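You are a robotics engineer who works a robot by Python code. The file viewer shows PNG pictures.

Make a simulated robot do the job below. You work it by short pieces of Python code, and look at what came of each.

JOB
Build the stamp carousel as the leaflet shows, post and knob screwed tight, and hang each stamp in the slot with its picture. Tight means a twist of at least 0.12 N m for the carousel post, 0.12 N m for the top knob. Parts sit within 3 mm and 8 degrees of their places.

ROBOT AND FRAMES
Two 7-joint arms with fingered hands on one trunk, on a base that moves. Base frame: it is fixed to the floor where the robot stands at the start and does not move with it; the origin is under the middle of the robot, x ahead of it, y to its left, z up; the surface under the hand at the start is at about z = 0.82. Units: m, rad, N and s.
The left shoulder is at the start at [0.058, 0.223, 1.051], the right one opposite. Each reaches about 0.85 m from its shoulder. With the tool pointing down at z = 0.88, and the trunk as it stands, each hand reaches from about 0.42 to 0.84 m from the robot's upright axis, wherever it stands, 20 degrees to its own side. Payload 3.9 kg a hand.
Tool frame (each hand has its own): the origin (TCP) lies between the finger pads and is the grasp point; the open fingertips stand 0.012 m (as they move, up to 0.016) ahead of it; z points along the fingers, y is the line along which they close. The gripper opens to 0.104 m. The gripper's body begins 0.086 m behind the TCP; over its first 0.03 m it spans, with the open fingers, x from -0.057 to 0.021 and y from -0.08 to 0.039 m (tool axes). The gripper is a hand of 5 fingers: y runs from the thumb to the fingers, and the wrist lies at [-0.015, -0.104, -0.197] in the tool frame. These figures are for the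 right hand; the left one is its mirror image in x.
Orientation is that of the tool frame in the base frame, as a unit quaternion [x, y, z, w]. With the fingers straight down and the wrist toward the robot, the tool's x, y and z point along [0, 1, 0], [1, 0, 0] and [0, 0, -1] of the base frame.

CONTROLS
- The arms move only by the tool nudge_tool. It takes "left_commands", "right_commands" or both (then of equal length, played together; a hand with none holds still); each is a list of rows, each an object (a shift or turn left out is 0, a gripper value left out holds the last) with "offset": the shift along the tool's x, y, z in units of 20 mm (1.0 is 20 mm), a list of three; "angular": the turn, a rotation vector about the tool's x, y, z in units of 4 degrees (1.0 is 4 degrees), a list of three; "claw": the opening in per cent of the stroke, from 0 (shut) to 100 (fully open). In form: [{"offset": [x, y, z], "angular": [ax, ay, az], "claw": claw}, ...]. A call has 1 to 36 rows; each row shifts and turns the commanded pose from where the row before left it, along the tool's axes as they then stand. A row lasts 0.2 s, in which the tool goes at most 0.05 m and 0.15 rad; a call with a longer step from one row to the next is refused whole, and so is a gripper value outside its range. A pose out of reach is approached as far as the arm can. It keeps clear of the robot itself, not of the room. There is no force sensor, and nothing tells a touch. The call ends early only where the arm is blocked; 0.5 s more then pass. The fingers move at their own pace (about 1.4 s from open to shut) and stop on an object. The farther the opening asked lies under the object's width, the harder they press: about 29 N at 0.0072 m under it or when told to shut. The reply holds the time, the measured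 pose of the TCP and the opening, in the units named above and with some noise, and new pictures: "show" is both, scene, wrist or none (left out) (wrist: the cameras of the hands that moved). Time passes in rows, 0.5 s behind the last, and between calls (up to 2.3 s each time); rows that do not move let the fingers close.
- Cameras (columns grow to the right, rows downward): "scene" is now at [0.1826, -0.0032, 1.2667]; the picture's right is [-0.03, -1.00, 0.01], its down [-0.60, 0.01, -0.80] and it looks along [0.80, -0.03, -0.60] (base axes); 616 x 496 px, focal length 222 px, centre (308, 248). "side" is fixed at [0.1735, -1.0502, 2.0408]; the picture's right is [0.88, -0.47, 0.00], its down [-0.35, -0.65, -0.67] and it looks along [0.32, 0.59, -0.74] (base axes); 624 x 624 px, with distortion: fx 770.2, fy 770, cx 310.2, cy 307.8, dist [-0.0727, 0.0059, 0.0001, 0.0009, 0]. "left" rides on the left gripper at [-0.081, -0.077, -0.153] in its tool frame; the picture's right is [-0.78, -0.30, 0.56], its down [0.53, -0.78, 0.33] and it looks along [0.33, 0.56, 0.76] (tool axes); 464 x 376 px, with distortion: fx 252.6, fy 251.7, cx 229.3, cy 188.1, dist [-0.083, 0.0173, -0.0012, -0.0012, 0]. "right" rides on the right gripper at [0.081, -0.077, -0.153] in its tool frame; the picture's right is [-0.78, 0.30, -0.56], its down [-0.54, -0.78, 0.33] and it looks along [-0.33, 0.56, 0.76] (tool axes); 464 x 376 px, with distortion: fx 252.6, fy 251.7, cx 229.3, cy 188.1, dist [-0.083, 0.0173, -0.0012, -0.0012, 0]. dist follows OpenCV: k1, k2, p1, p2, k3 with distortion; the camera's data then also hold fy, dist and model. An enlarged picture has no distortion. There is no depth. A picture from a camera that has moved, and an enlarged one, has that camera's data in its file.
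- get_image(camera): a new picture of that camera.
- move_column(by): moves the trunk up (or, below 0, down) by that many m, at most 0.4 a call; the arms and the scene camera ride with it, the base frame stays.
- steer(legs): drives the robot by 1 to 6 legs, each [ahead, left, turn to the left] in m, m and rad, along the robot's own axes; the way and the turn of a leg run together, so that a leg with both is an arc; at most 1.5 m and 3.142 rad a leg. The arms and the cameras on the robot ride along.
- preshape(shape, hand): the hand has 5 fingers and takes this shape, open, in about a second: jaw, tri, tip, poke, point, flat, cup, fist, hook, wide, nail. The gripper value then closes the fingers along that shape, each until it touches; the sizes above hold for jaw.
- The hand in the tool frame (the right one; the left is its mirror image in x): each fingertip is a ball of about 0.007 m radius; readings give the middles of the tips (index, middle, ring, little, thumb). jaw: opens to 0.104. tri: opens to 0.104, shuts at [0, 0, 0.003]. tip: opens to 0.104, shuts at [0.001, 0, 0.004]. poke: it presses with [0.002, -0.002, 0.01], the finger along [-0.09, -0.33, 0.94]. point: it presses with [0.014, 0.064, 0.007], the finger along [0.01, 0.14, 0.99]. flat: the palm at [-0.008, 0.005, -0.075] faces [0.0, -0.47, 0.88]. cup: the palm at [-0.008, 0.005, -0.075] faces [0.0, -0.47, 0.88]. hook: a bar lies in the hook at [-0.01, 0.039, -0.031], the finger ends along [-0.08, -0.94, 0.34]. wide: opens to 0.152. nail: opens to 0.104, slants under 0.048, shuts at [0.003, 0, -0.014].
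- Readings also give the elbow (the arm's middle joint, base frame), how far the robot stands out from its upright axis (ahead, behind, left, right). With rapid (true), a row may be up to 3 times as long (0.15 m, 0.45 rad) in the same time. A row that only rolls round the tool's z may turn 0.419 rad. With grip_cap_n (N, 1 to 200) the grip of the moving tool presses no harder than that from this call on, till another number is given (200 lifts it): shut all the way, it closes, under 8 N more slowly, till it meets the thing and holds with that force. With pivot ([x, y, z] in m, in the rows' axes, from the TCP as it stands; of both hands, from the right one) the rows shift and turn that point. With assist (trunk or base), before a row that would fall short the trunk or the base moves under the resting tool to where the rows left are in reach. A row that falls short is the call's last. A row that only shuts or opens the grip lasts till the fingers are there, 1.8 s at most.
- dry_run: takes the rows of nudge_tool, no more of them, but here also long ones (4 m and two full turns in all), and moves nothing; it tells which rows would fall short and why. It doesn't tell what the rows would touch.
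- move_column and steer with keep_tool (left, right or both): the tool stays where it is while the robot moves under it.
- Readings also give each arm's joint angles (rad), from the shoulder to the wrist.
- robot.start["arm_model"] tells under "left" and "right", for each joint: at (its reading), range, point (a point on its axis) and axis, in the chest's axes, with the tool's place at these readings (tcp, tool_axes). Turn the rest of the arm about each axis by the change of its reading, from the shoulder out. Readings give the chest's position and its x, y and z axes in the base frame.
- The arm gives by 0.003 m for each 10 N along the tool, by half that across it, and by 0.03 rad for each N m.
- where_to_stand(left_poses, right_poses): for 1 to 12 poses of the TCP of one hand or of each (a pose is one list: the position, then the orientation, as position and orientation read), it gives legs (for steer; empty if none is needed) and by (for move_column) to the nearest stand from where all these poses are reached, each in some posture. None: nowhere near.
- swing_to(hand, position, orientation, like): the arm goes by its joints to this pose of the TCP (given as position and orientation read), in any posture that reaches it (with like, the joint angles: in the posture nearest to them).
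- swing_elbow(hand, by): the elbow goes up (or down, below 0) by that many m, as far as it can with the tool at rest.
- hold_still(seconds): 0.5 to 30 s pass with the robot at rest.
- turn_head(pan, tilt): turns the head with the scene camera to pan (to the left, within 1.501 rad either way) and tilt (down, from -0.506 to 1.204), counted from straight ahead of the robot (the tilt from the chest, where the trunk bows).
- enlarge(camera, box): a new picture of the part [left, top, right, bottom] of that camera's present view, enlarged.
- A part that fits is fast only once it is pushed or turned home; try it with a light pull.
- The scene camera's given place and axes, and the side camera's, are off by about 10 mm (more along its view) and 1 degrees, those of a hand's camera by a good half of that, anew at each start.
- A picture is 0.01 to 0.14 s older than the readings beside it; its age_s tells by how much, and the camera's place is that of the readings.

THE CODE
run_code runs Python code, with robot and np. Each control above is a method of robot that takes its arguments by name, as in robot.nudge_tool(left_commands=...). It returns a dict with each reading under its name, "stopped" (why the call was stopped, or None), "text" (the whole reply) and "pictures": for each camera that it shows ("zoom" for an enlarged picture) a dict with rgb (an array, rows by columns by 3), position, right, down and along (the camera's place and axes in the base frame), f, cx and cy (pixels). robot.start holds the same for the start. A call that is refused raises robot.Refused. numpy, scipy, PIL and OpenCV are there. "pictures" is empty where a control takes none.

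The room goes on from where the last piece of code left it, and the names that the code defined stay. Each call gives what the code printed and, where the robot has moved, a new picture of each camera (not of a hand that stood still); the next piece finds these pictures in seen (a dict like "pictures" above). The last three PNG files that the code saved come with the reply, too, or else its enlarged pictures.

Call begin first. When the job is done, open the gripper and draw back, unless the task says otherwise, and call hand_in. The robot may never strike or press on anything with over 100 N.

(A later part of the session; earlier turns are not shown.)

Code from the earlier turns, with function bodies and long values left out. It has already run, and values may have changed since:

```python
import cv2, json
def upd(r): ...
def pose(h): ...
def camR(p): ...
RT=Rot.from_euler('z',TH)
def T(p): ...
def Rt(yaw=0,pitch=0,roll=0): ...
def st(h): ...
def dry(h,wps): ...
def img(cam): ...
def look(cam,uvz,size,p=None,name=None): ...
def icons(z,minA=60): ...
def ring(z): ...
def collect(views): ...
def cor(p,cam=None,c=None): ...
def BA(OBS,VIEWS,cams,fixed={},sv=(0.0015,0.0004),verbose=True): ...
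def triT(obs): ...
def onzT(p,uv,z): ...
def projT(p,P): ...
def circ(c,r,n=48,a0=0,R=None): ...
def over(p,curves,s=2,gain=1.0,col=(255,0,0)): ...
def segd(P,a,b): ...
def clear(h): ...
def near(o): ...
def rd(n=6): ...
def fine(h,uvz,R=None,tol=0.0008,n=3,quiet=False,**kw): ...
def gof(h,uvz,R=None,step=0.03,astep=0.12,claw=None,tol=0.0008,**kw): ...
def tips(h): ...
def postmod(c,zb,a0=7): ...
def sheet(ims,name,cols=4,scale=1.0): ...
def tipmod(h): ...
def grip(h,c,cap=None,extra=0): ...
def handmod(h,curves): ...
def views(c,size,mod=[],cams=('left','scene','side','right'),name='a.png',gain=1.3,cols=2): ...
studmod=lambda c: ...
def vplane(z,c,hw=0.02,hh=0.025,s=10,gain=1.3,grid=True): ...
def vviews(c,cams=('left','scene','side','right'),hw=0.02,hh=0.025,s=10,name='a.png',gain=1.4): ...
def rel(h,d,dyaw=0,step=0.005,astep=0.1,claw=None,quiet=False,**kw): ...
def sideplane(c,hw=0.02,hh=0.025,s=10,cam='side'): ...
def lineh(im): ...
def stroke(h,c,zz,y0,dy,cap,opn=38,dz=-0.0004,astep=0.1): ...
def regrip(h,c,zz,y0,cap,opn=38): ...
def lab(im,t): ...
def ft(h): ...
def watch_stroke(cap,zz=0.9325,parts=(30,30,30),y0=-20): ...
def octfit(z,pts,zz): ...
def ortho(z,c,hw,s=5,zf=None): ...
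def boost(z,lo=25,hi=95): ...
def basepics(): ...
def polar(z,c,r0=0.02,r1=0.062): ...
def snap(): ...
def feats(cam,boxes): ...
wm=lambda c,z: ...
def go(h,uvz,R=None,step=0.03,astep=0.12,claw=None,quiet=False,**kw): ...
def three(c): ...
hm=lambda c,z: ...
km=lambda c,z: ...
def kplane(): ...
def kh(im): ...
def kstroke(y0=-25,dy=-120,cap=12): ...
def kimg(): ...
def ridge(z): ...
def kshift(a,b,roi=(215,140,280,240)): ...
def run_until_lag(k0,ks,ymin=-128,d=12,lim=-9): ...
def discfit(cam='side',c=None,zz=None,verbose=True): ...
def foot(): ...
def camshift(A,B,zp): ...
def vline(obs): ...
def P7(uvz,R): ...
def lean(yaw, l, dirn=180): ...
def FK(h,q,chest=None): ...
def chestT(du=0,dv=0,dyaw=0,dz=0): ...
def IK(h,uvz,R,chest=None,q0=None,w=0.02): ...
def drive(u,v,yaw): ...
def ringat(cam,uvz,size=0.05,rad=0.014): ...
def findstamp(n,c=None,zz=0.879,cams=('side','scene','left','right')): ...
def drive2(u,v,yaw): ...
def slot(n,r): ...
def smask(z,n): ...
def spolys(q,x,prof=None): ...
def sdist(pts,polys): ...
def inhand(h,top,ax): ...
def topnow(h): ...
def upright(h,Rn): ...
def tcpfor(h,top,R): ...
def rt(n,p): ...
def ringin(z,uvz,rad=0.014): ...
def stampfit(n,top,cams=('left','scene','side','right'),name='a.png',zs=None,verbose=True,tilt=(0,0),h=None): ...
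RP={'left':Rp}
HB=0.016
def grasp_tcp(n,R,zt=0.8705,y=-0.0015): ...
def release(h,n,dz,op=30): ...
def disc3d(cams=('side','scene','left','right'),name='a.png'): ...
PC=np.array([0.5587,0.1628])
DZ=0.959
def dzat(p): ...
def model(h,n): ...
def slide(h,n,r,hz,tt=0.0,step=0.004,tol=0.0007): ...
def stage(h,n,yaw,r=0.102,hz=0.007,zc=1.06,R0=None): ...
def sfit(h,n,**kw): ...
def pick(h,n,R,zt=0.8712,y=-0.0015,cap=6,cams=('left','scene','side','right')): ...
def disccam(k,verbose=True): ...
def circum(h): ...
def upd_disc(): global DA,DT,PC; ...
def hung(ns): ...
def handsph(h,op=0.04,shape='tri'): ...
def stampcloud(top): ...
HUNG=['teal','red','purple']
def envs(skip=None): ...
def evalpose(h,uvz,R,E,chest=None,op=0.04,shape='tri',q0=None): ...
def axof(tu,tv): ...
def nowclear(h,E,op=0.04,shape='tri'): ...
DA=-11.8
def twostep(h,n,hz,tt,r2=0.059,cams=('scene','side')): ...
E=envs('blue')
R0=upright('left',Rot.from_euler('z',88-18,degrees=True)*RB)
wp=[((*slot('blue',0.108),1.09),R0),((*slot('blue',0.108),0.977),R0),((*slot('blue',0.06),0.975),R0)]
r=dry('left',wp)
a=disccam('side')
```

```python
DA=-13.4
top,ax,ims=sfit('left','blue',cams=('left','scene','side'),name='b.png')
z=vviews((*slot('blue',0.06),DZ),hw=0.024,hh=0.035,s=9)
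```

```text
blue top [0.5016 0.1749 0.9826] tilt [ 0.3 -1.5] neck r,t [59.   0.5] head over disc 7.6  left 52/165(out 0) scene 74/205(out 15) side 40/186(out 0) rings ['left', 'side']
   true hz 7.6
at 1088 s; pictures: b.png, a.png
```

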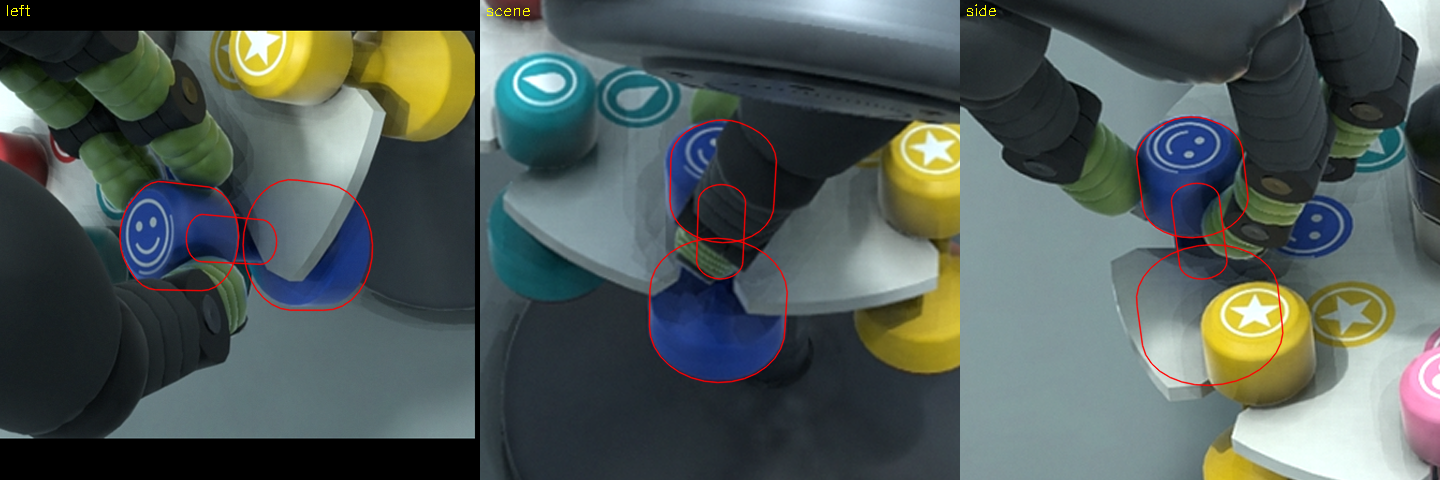

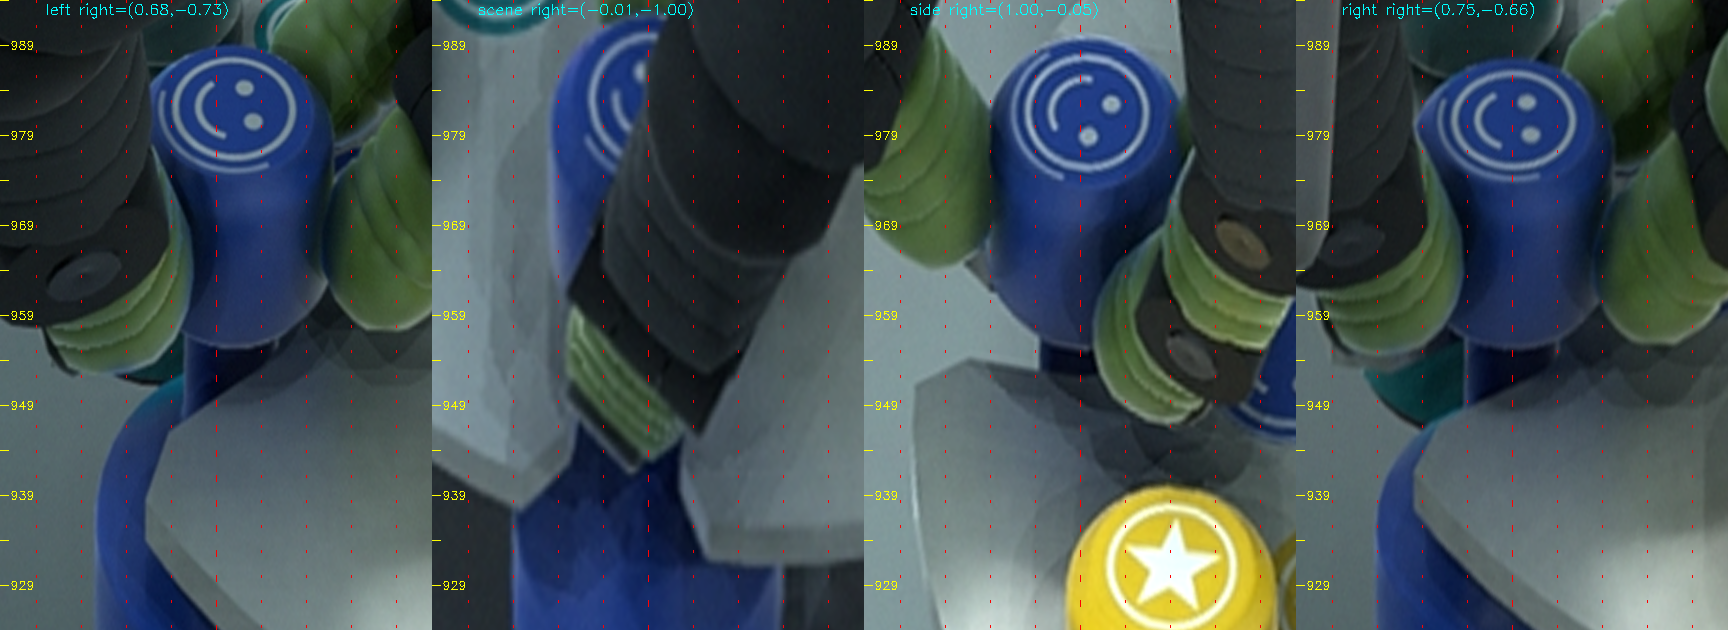

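```python
release('left','blue',0.003,op=27)
go('left',(0.52,0.26,1.10),Rt(-35,0,12),quiet=True)
go('left',(0.60,0.36,1.13),Rt(-65,0,12))
HUNG.append('blue')
upd_disc(); hung(HUNG)
zs=views((*PC,0.95),0.17)
```

```text
tips z [0.9678 0.973  0.9707]
[[-9.8, 20.4, 4.2], [9.5, 21.1, 3.9], [0.6, -21.4, 3.9]]
left t=1094.7 uvz=[0.5007 0.1703 1.0503] ypr=[-18.1   0.5  17.2] w=0.0252 q=[2.014, 0.218, -1.74, 1.778, 1.215, -1.443, 1.187] elb=[0.347 0.462 1.283] stop=None
left t=1097.9 uvz=[0.5968 0.3603 1.1291] ypr=[-65.1   0.3  11.6] w=0.0252 q=[1.885, 0.721, -1.464, 1.368, 1.847, -1.218, -0.527] elb=[0.292 0.613 1.231] stop=None
disc3d c [0.5596 0.1625 0.9578] ang -13.22 tilt [-0.07  0.04] inl 13 / 15 {'left': [0.2, 0.4], 'right': [1.2, -0.2], 'scene': [-0.0, 0.5], 'side': [0.1, 0.3]}
side disc [0.5594 0.1617] ang -13.25 n 4 / 4
scene disc [0.559  0.1626] ang -13.28 n 3 / 3
teal side r61.0 t-1.0 | scene r59.3 t-1.3 | left r59.3 t0.0
red side r60.7 t-0.8 | scene r59.8 t-2.0 | left r59.1 t-1.3 | right r60.4 t-2.3
purple side r60.2 t1.2 | scene r60.5 t-0.2 | left r59.6 t-0.2 | right r60.6 t0.6
orange side r59.6 t0.8 | scene r60.8 t0.1 | left r60.3 t-0.4 | right r60.6 t0.5
green side r59.0 t1.0 | scene r60.4 t1.4 | left r60.4 t0.6 | right r59.6 t1.5
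pink side r60.0 t-0.8 | scene r60.9 t0.5 | right r59.8 t-0.1
yellow side r59.7 t-0.7 | scene r59.5 t1.1 | right r58.7 t-0.2
blue side r59.6 t-1.3 | scene r58.3 t-0.4
at 1098 s; pictures: scene, left, side, a.png
```

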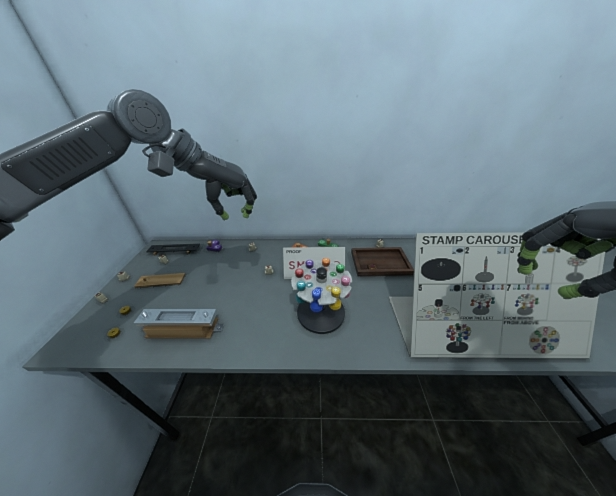

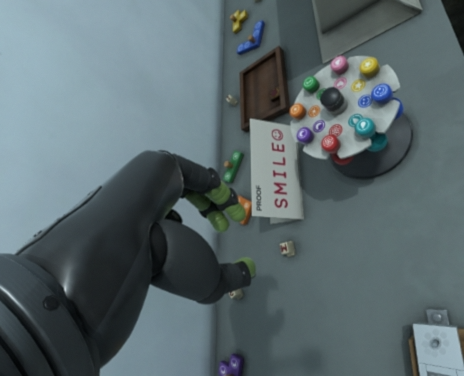

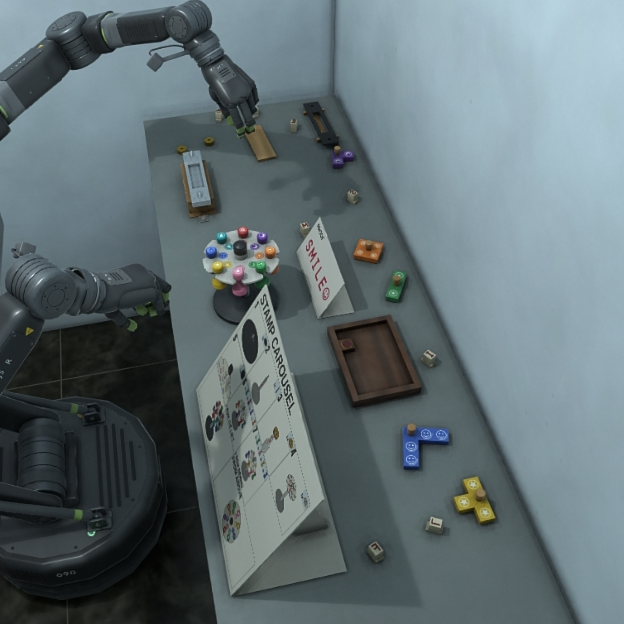

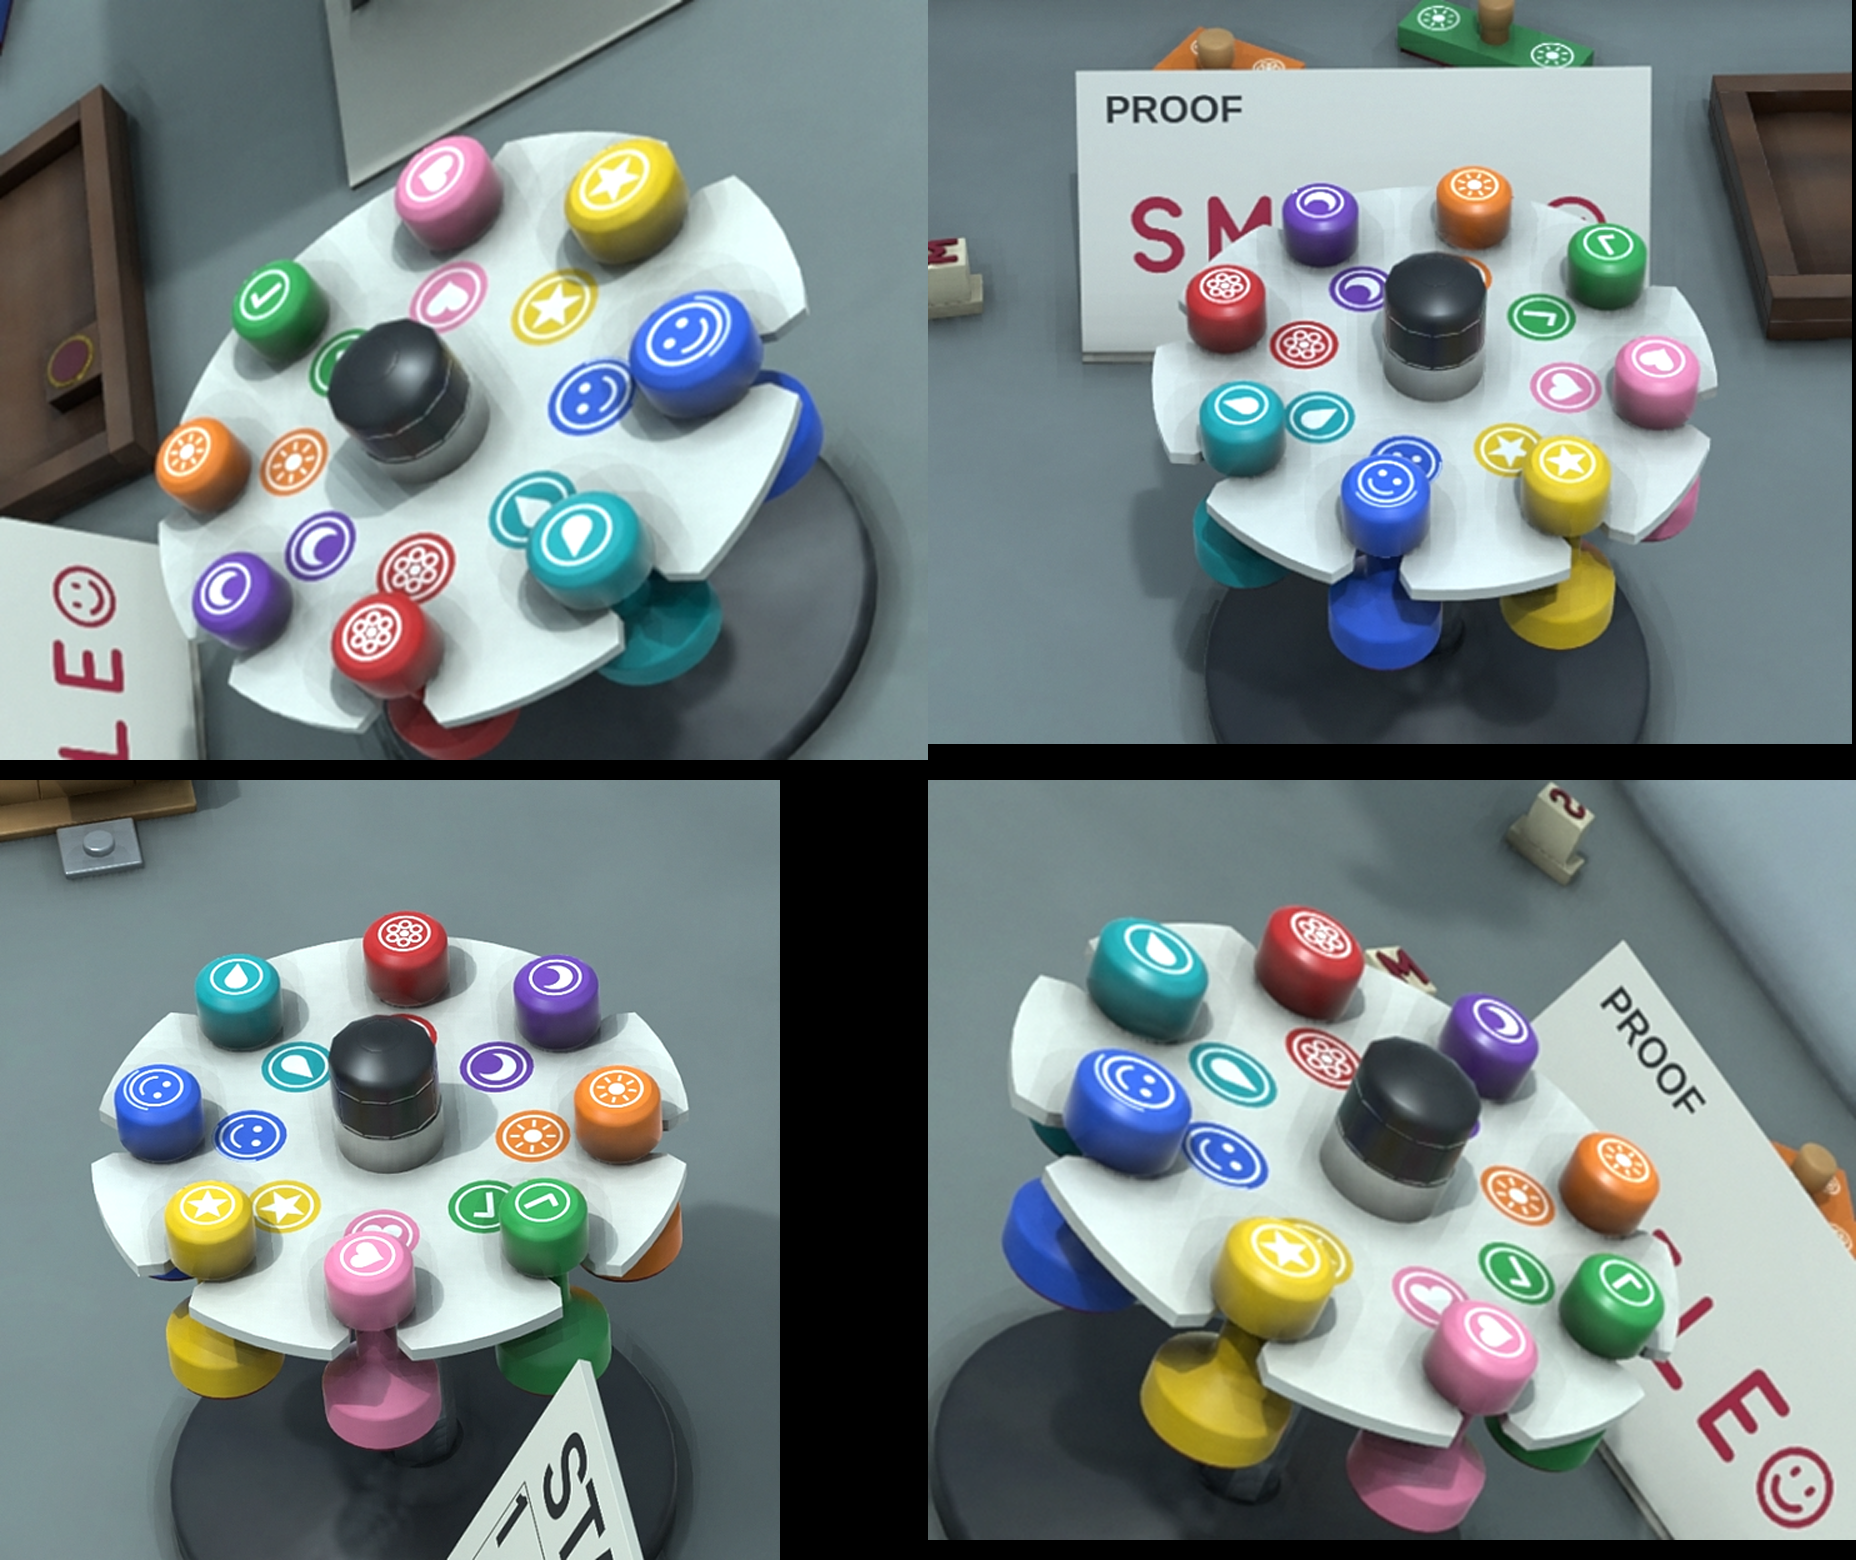

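```python
def leafrect(z,vc,sc,hw,hh,s):
    # leaflet front plane: from (0.42,0.82) to (0.577,1.095); sc = distance up the slope
    d=np.array([0.157,0,0.275]); d/=np.linalg.norm(d); q=cor(z)
    nx=int(2*hw*1000*s);ny=int(2*hh*1000*s); xs=(np.arange(nx)-nx/2)/s/1000; ys=-(np.arange(ny)-ny/2)/s/1000
    P=np.array([0.42,vc,0.82])+(sc+ys)[:,None,None]*d+xs[None,:,None]*np.array([0,-1.,0])
    Xc=(RT.apply(P.reshape(-1,3))-q['position'])@camR(q)
    mx=(Xc[:,0]/Xc[:,2]*q['f']+q['cx']).reshape(ny,nx).astype('float32');my=(Xc[:,1]/Xc[:,2]*q['f']+q['cy']).reshape(ny,nx).astype('float32')
    return cv2.remap(np.clip(np.asarray(z['rgb'])*1.35,0,255).astype('uint8'),mx,my,cv2.INTER_CUBIC)
d=np.array([0.157,0,0.275]); d/=np.linalg.norm(d)
ims=[]
for vc,sc,hw in [(-0.37,0.052,0.045),(-0.155,0.052,0.045),(-0.21,0.145,0.055),(-0.315,0.145,0.055)]:
    z=look('scene',np.array([0.42,vc,0.82])+sc*d,0.12); ims.append(leafrect(z,vc,sc,hw,hw,0.45/hw))
sheet(ims,'a.png',2)
```

```text
at 1098 s; pictures: a.png
```

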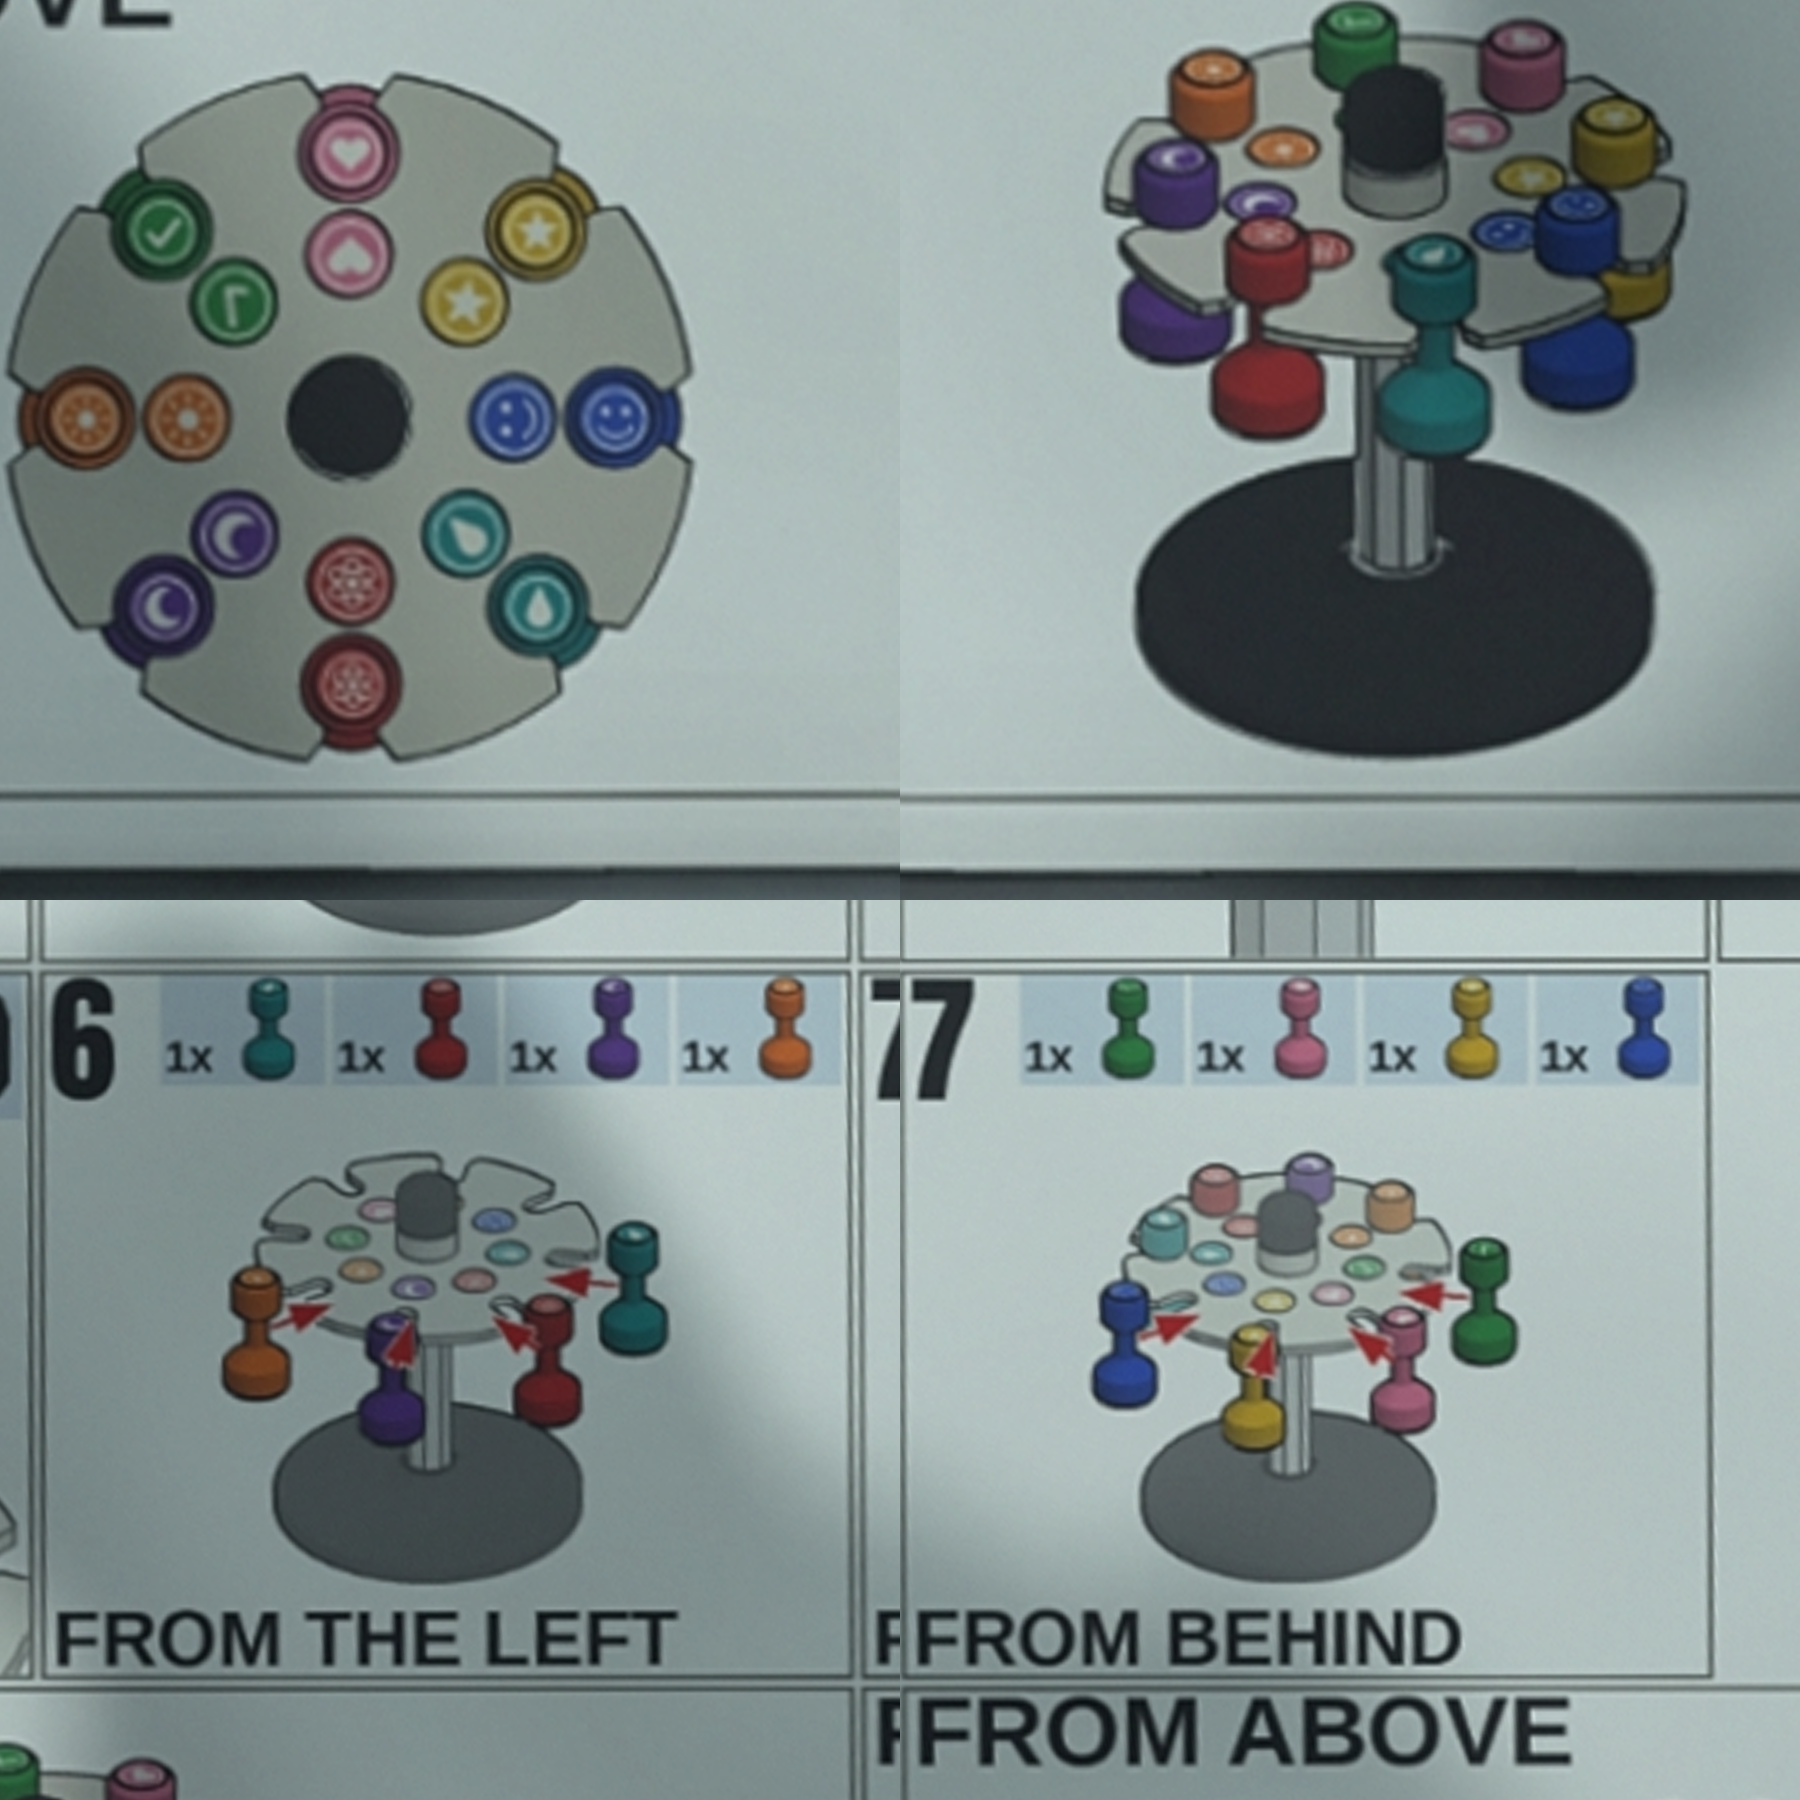

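```python
go('left',(0.47,0.42,1.20),Rt(-35,10,5),claw=100)
go('right',(0.31,-0.17,1.22),Rt(30,18),claw=100)
drive2(-0.10,0.18,0)
upd(robot.hold_still(seconds=5))
upd_disc(); hung(HUNG)
for n in HUNG: stampfit(n,(*slot(n,0.06),DZ+HB-0.0005),cams=('scene','side'),name=None)
a=np.asarray(robot.start['pictures']['side']['rgb']).astype('uint8'); b_=np.asarray(img('side')['rgb']).astype('uint8')
up=lambda im: cv2.resize(im[60:,130:540],None,fx=1.6,fy=1.6,interpolation=cv2.INTER_CUBIC)
df=np.clip(np.abs(cv2.GaussianBlur(a,(0,0),0.8).astype(int)-cv2.GaussianBlur(b_,(0,0),0.8))*4,0,255).astype('uint8')
sheet([up(a),up(b_),up(df)],'a.png',3)
z1=look('scene',(*PC,0.90),0.2); z2=look('side',(*PC,0.92),0.2); sheet([over(z1,[],1.5,1.3),over(z2,[],1.25,1.3)],'b.png',2)
```

```text
left t=1100.6 uvz=[0.4718 0.4185 1.1985] ypr=[-34.9   9.9   5.5] w=0.1030 q=[2.126, 1.134, -1.452, 1.944, 1.696, -1.248, 0.269] elb=[0.18  0.698 1.24 ] stop=None
right t=1102.7 uvz=[ 0.3115 -0.1689  1.2226] ypr=[30.3 17.8 -0.3] w=0.0960 q=[1.642, 1.819, -0.73, 2.136, 2.122, -1.316, -0.005] elb=[-0.022 -0.36   1.173] stop=None
drive [[-0.12446003796132624, -0.003850364543915153, 0.0]] None [-0.1022  0.1828  0.    ] -0.041747807071475594
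disc3d c [0.56   0.1625 0.9577] ang -13.25 tilt [-0.01 -0.08] inl 12 / 13 {'left': [-0.7, 0.3], 'right': [-0.1, 0.0], 'scene': [-0.1, 0.2], 'side': [0.5, 0.3]}
side disc [0.5594 0.1617] ang -13.16 n 4 / 4
scene disc [0.5587 0.1625] ang -13.21 n 3 / 3
teal side r60.9 t-1.0 | scene r59.2 t-1.5 | left r59.3 t-0.7 | right r60.1 t-2.6
red side r60.6 t-0.9 | left r59.2 t-1.9 | right r61.2 t-2.4
purple side r60.2 t1.2 | left r59.9 t-0.3 | right r61.6 t0.3
orange side r59.5 t0.8 | left r60.6 t-0.4
green side r58.8 t1.1 | left r60.4 t0.9 | right r59.6 t2.5
pink side r59.9 t-0.9 | scene r60.7 t0.9 | left r61.2 t0.3 | right r59.3 t0.7
yellow side r59.7 t-0.8 | scene r42.5 t13.6 | left r59.9 t1.2 | right r58.3 t0.0
blue side r59.6 t-1.4 | scene r58.1 t-0.5 | left r58.6 t0.1 | right r58.1 t-1.9
teal top [0.5278 0.2133 0.9756] tilt [-5.7 -4.5] neck r,t [60.4 -3.5] head over disc 0.6  scene 33/188(out 37) side 61/199(out 26) rings ['scene', 'side']
red top [0.574  0.2203 0.9757] tilt [1.3 2.7] neck r,t [58.8 -1. ] head over disc 0.7  scene 51/188(out 0) side 102/296(out 0) rings ['scene', 'side']
purple top [0.6097 0.194  0.9757] tilt [-1.6  0.9] neck r,t [60.3 -0.2] head over disc 0.7  scene 44/192(out 24) side 55/189(out 23) rings ['scene', 'side']
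orange top [0.6175 0.1488 0.9753] tilt [ 0.4 -1. ] neck r,t [59.7  0.9] head over disc 0.3  scene 48/207(out 0) side 115/182(out 0) rings ['side']
green top [0.591  0.1118 0.9756] tilt [ 0.1 -2.1] neck r,t [58.8  1.2] head over disc 0.6  scene 39/214(out 0) side 55/155(out 37) rings ['side']
pink top [0.5448 0.1032 0.9756] tilt [-0.2 -0.3] neck r,t [60.4 -0.3] head over disc 0.6  scene 60/151(out 0) side 95/169(out 28) rings ['scene', 'side']
yellow top [0.5083 0.1304 0.9755] tilt [-0.4 -0.6] neck r,t [59.6  0.1] head over disc 0.5  scene 54/157(out 3) side 86/152(out 16) rings ['scene', 'side']
blue top [0.5016 0.1762 0.9755] tilt [-1.2 -0.4] neck r,t [58.7 -0.9] head over disc 0.5  scene 62/160(out 8) side 64/196(out 0) rings ['scene', 'side']
at 1121 s; pictures: scene, right, left, side, a.png, b.png
```

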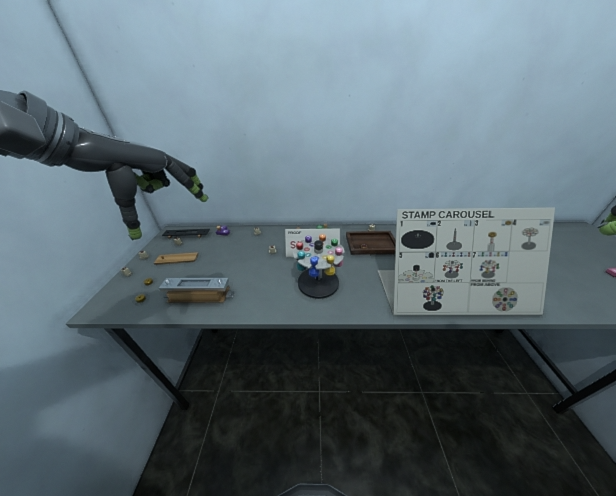

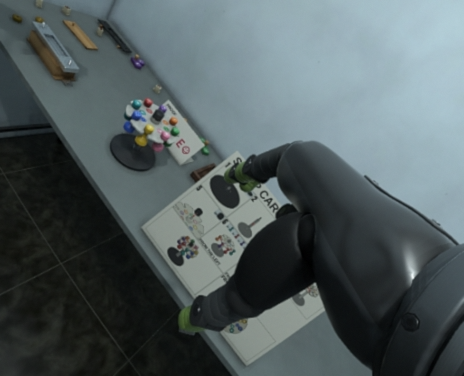

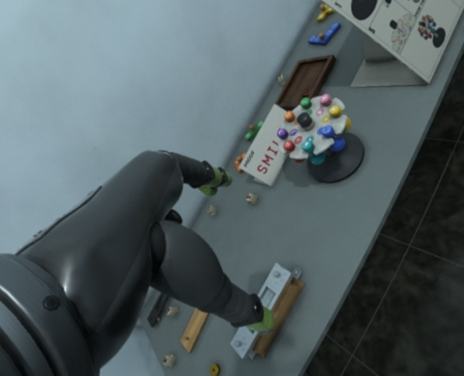

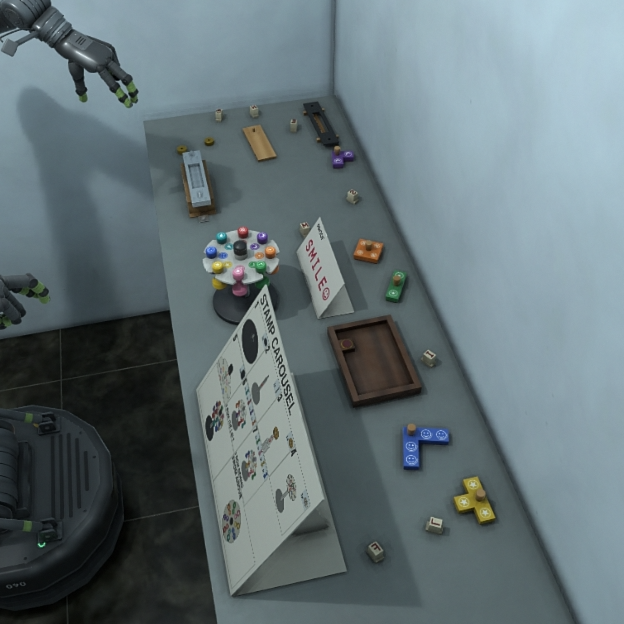

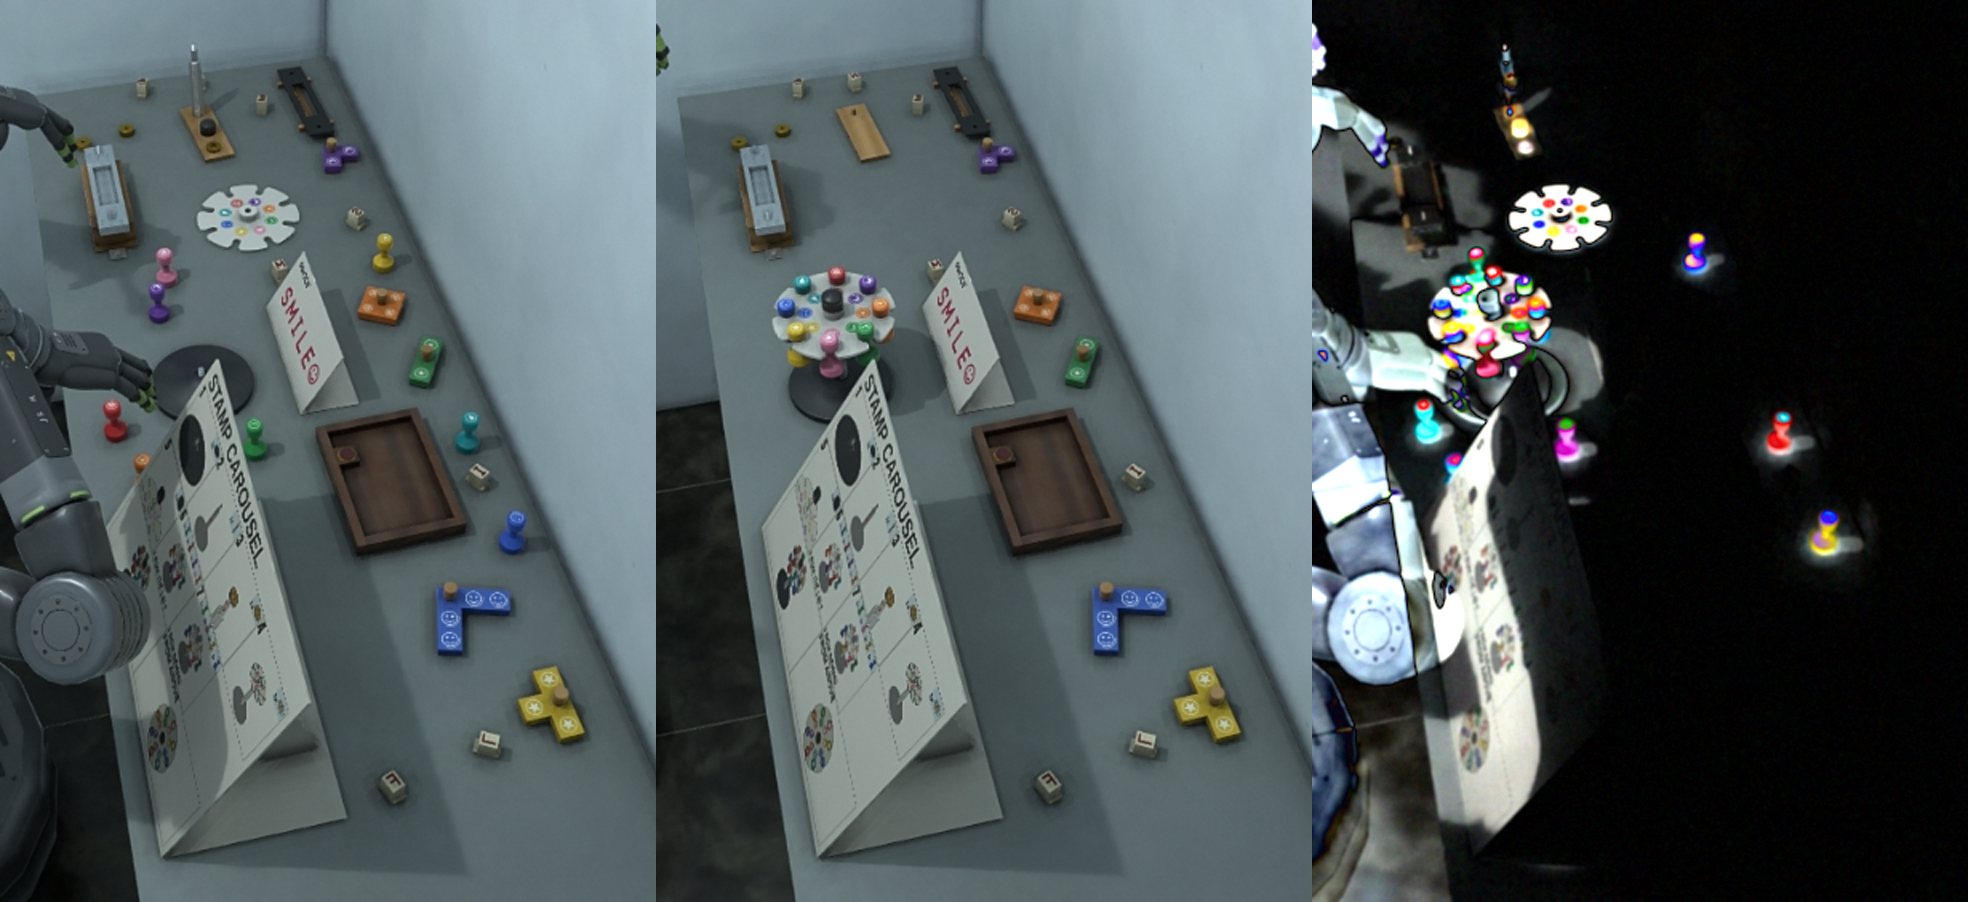

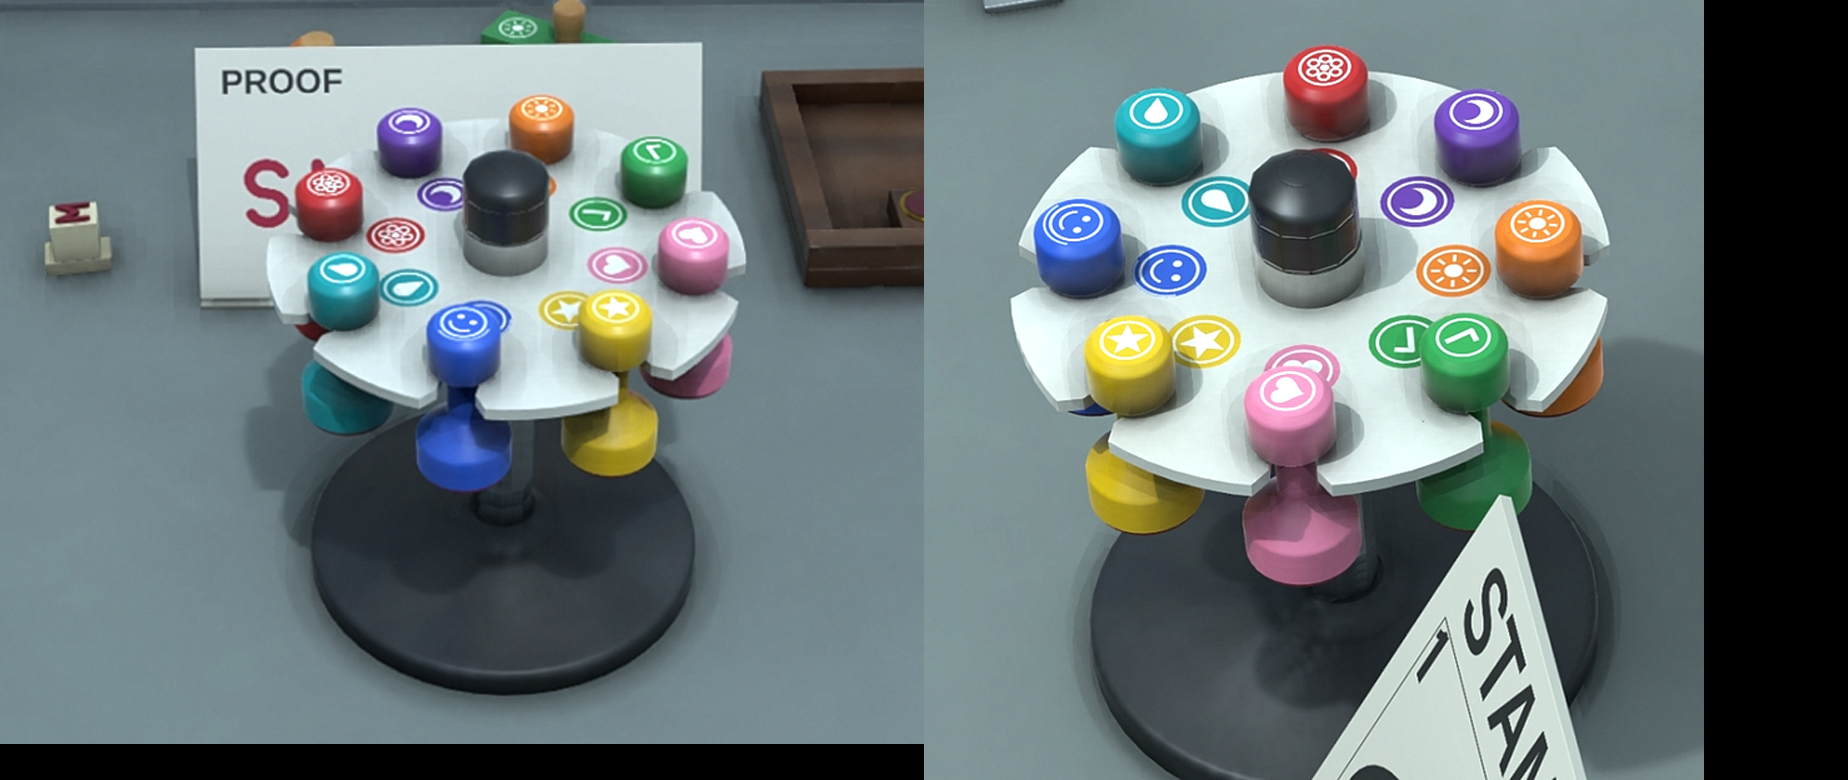

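```python
c=np.array([0.5277,0.2135,0.948])
z=vviews(c,cams=('left','scene','right','side'),hw=0.024,hh=0.042,s=9)
```

```text
at 1123 s; pictures: a.png
```

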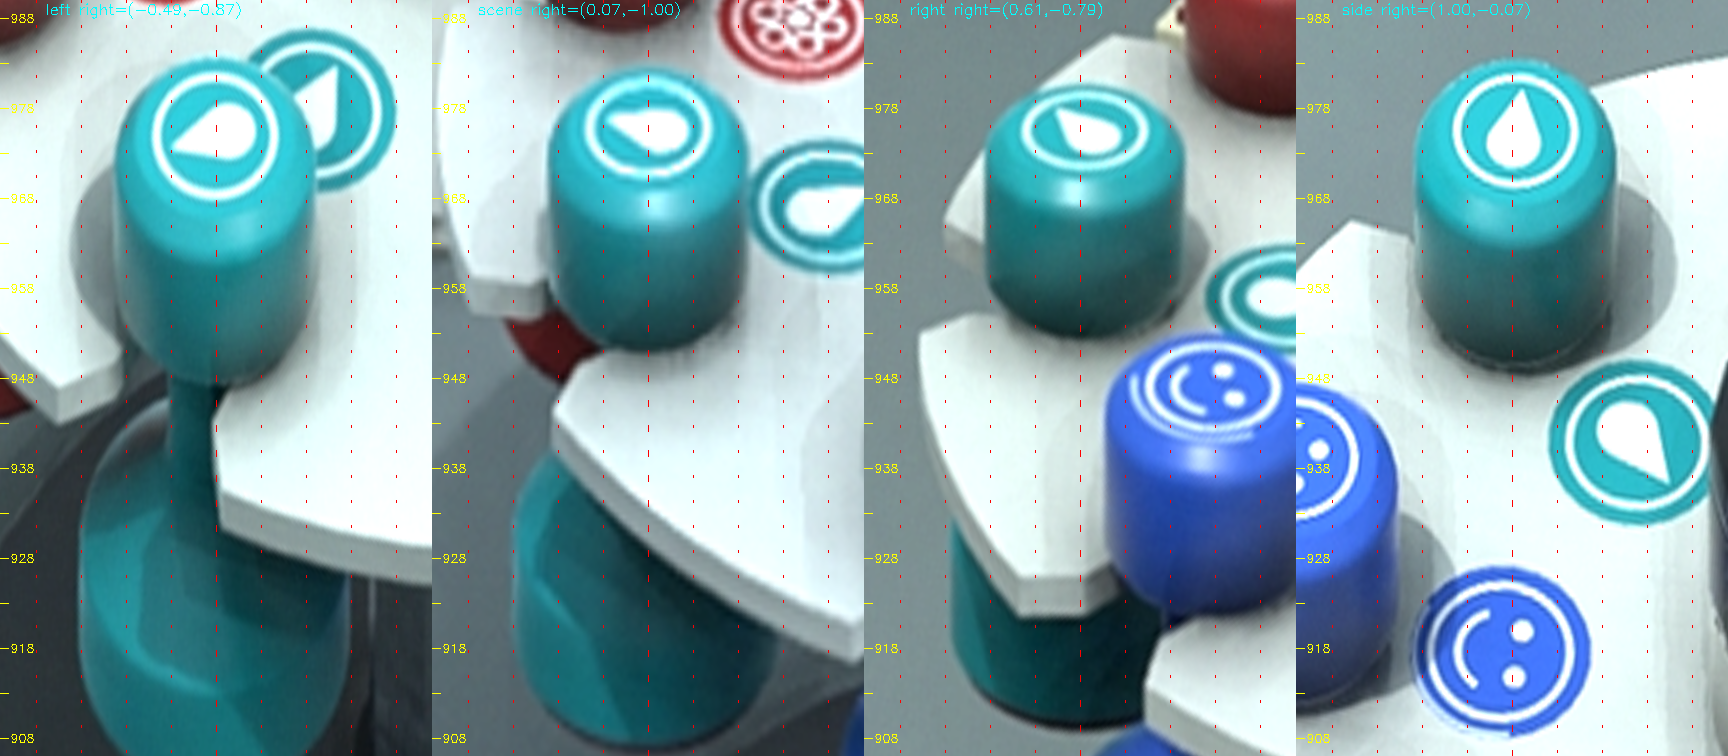

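Request:
hand_in()

```text
Handed in.
```

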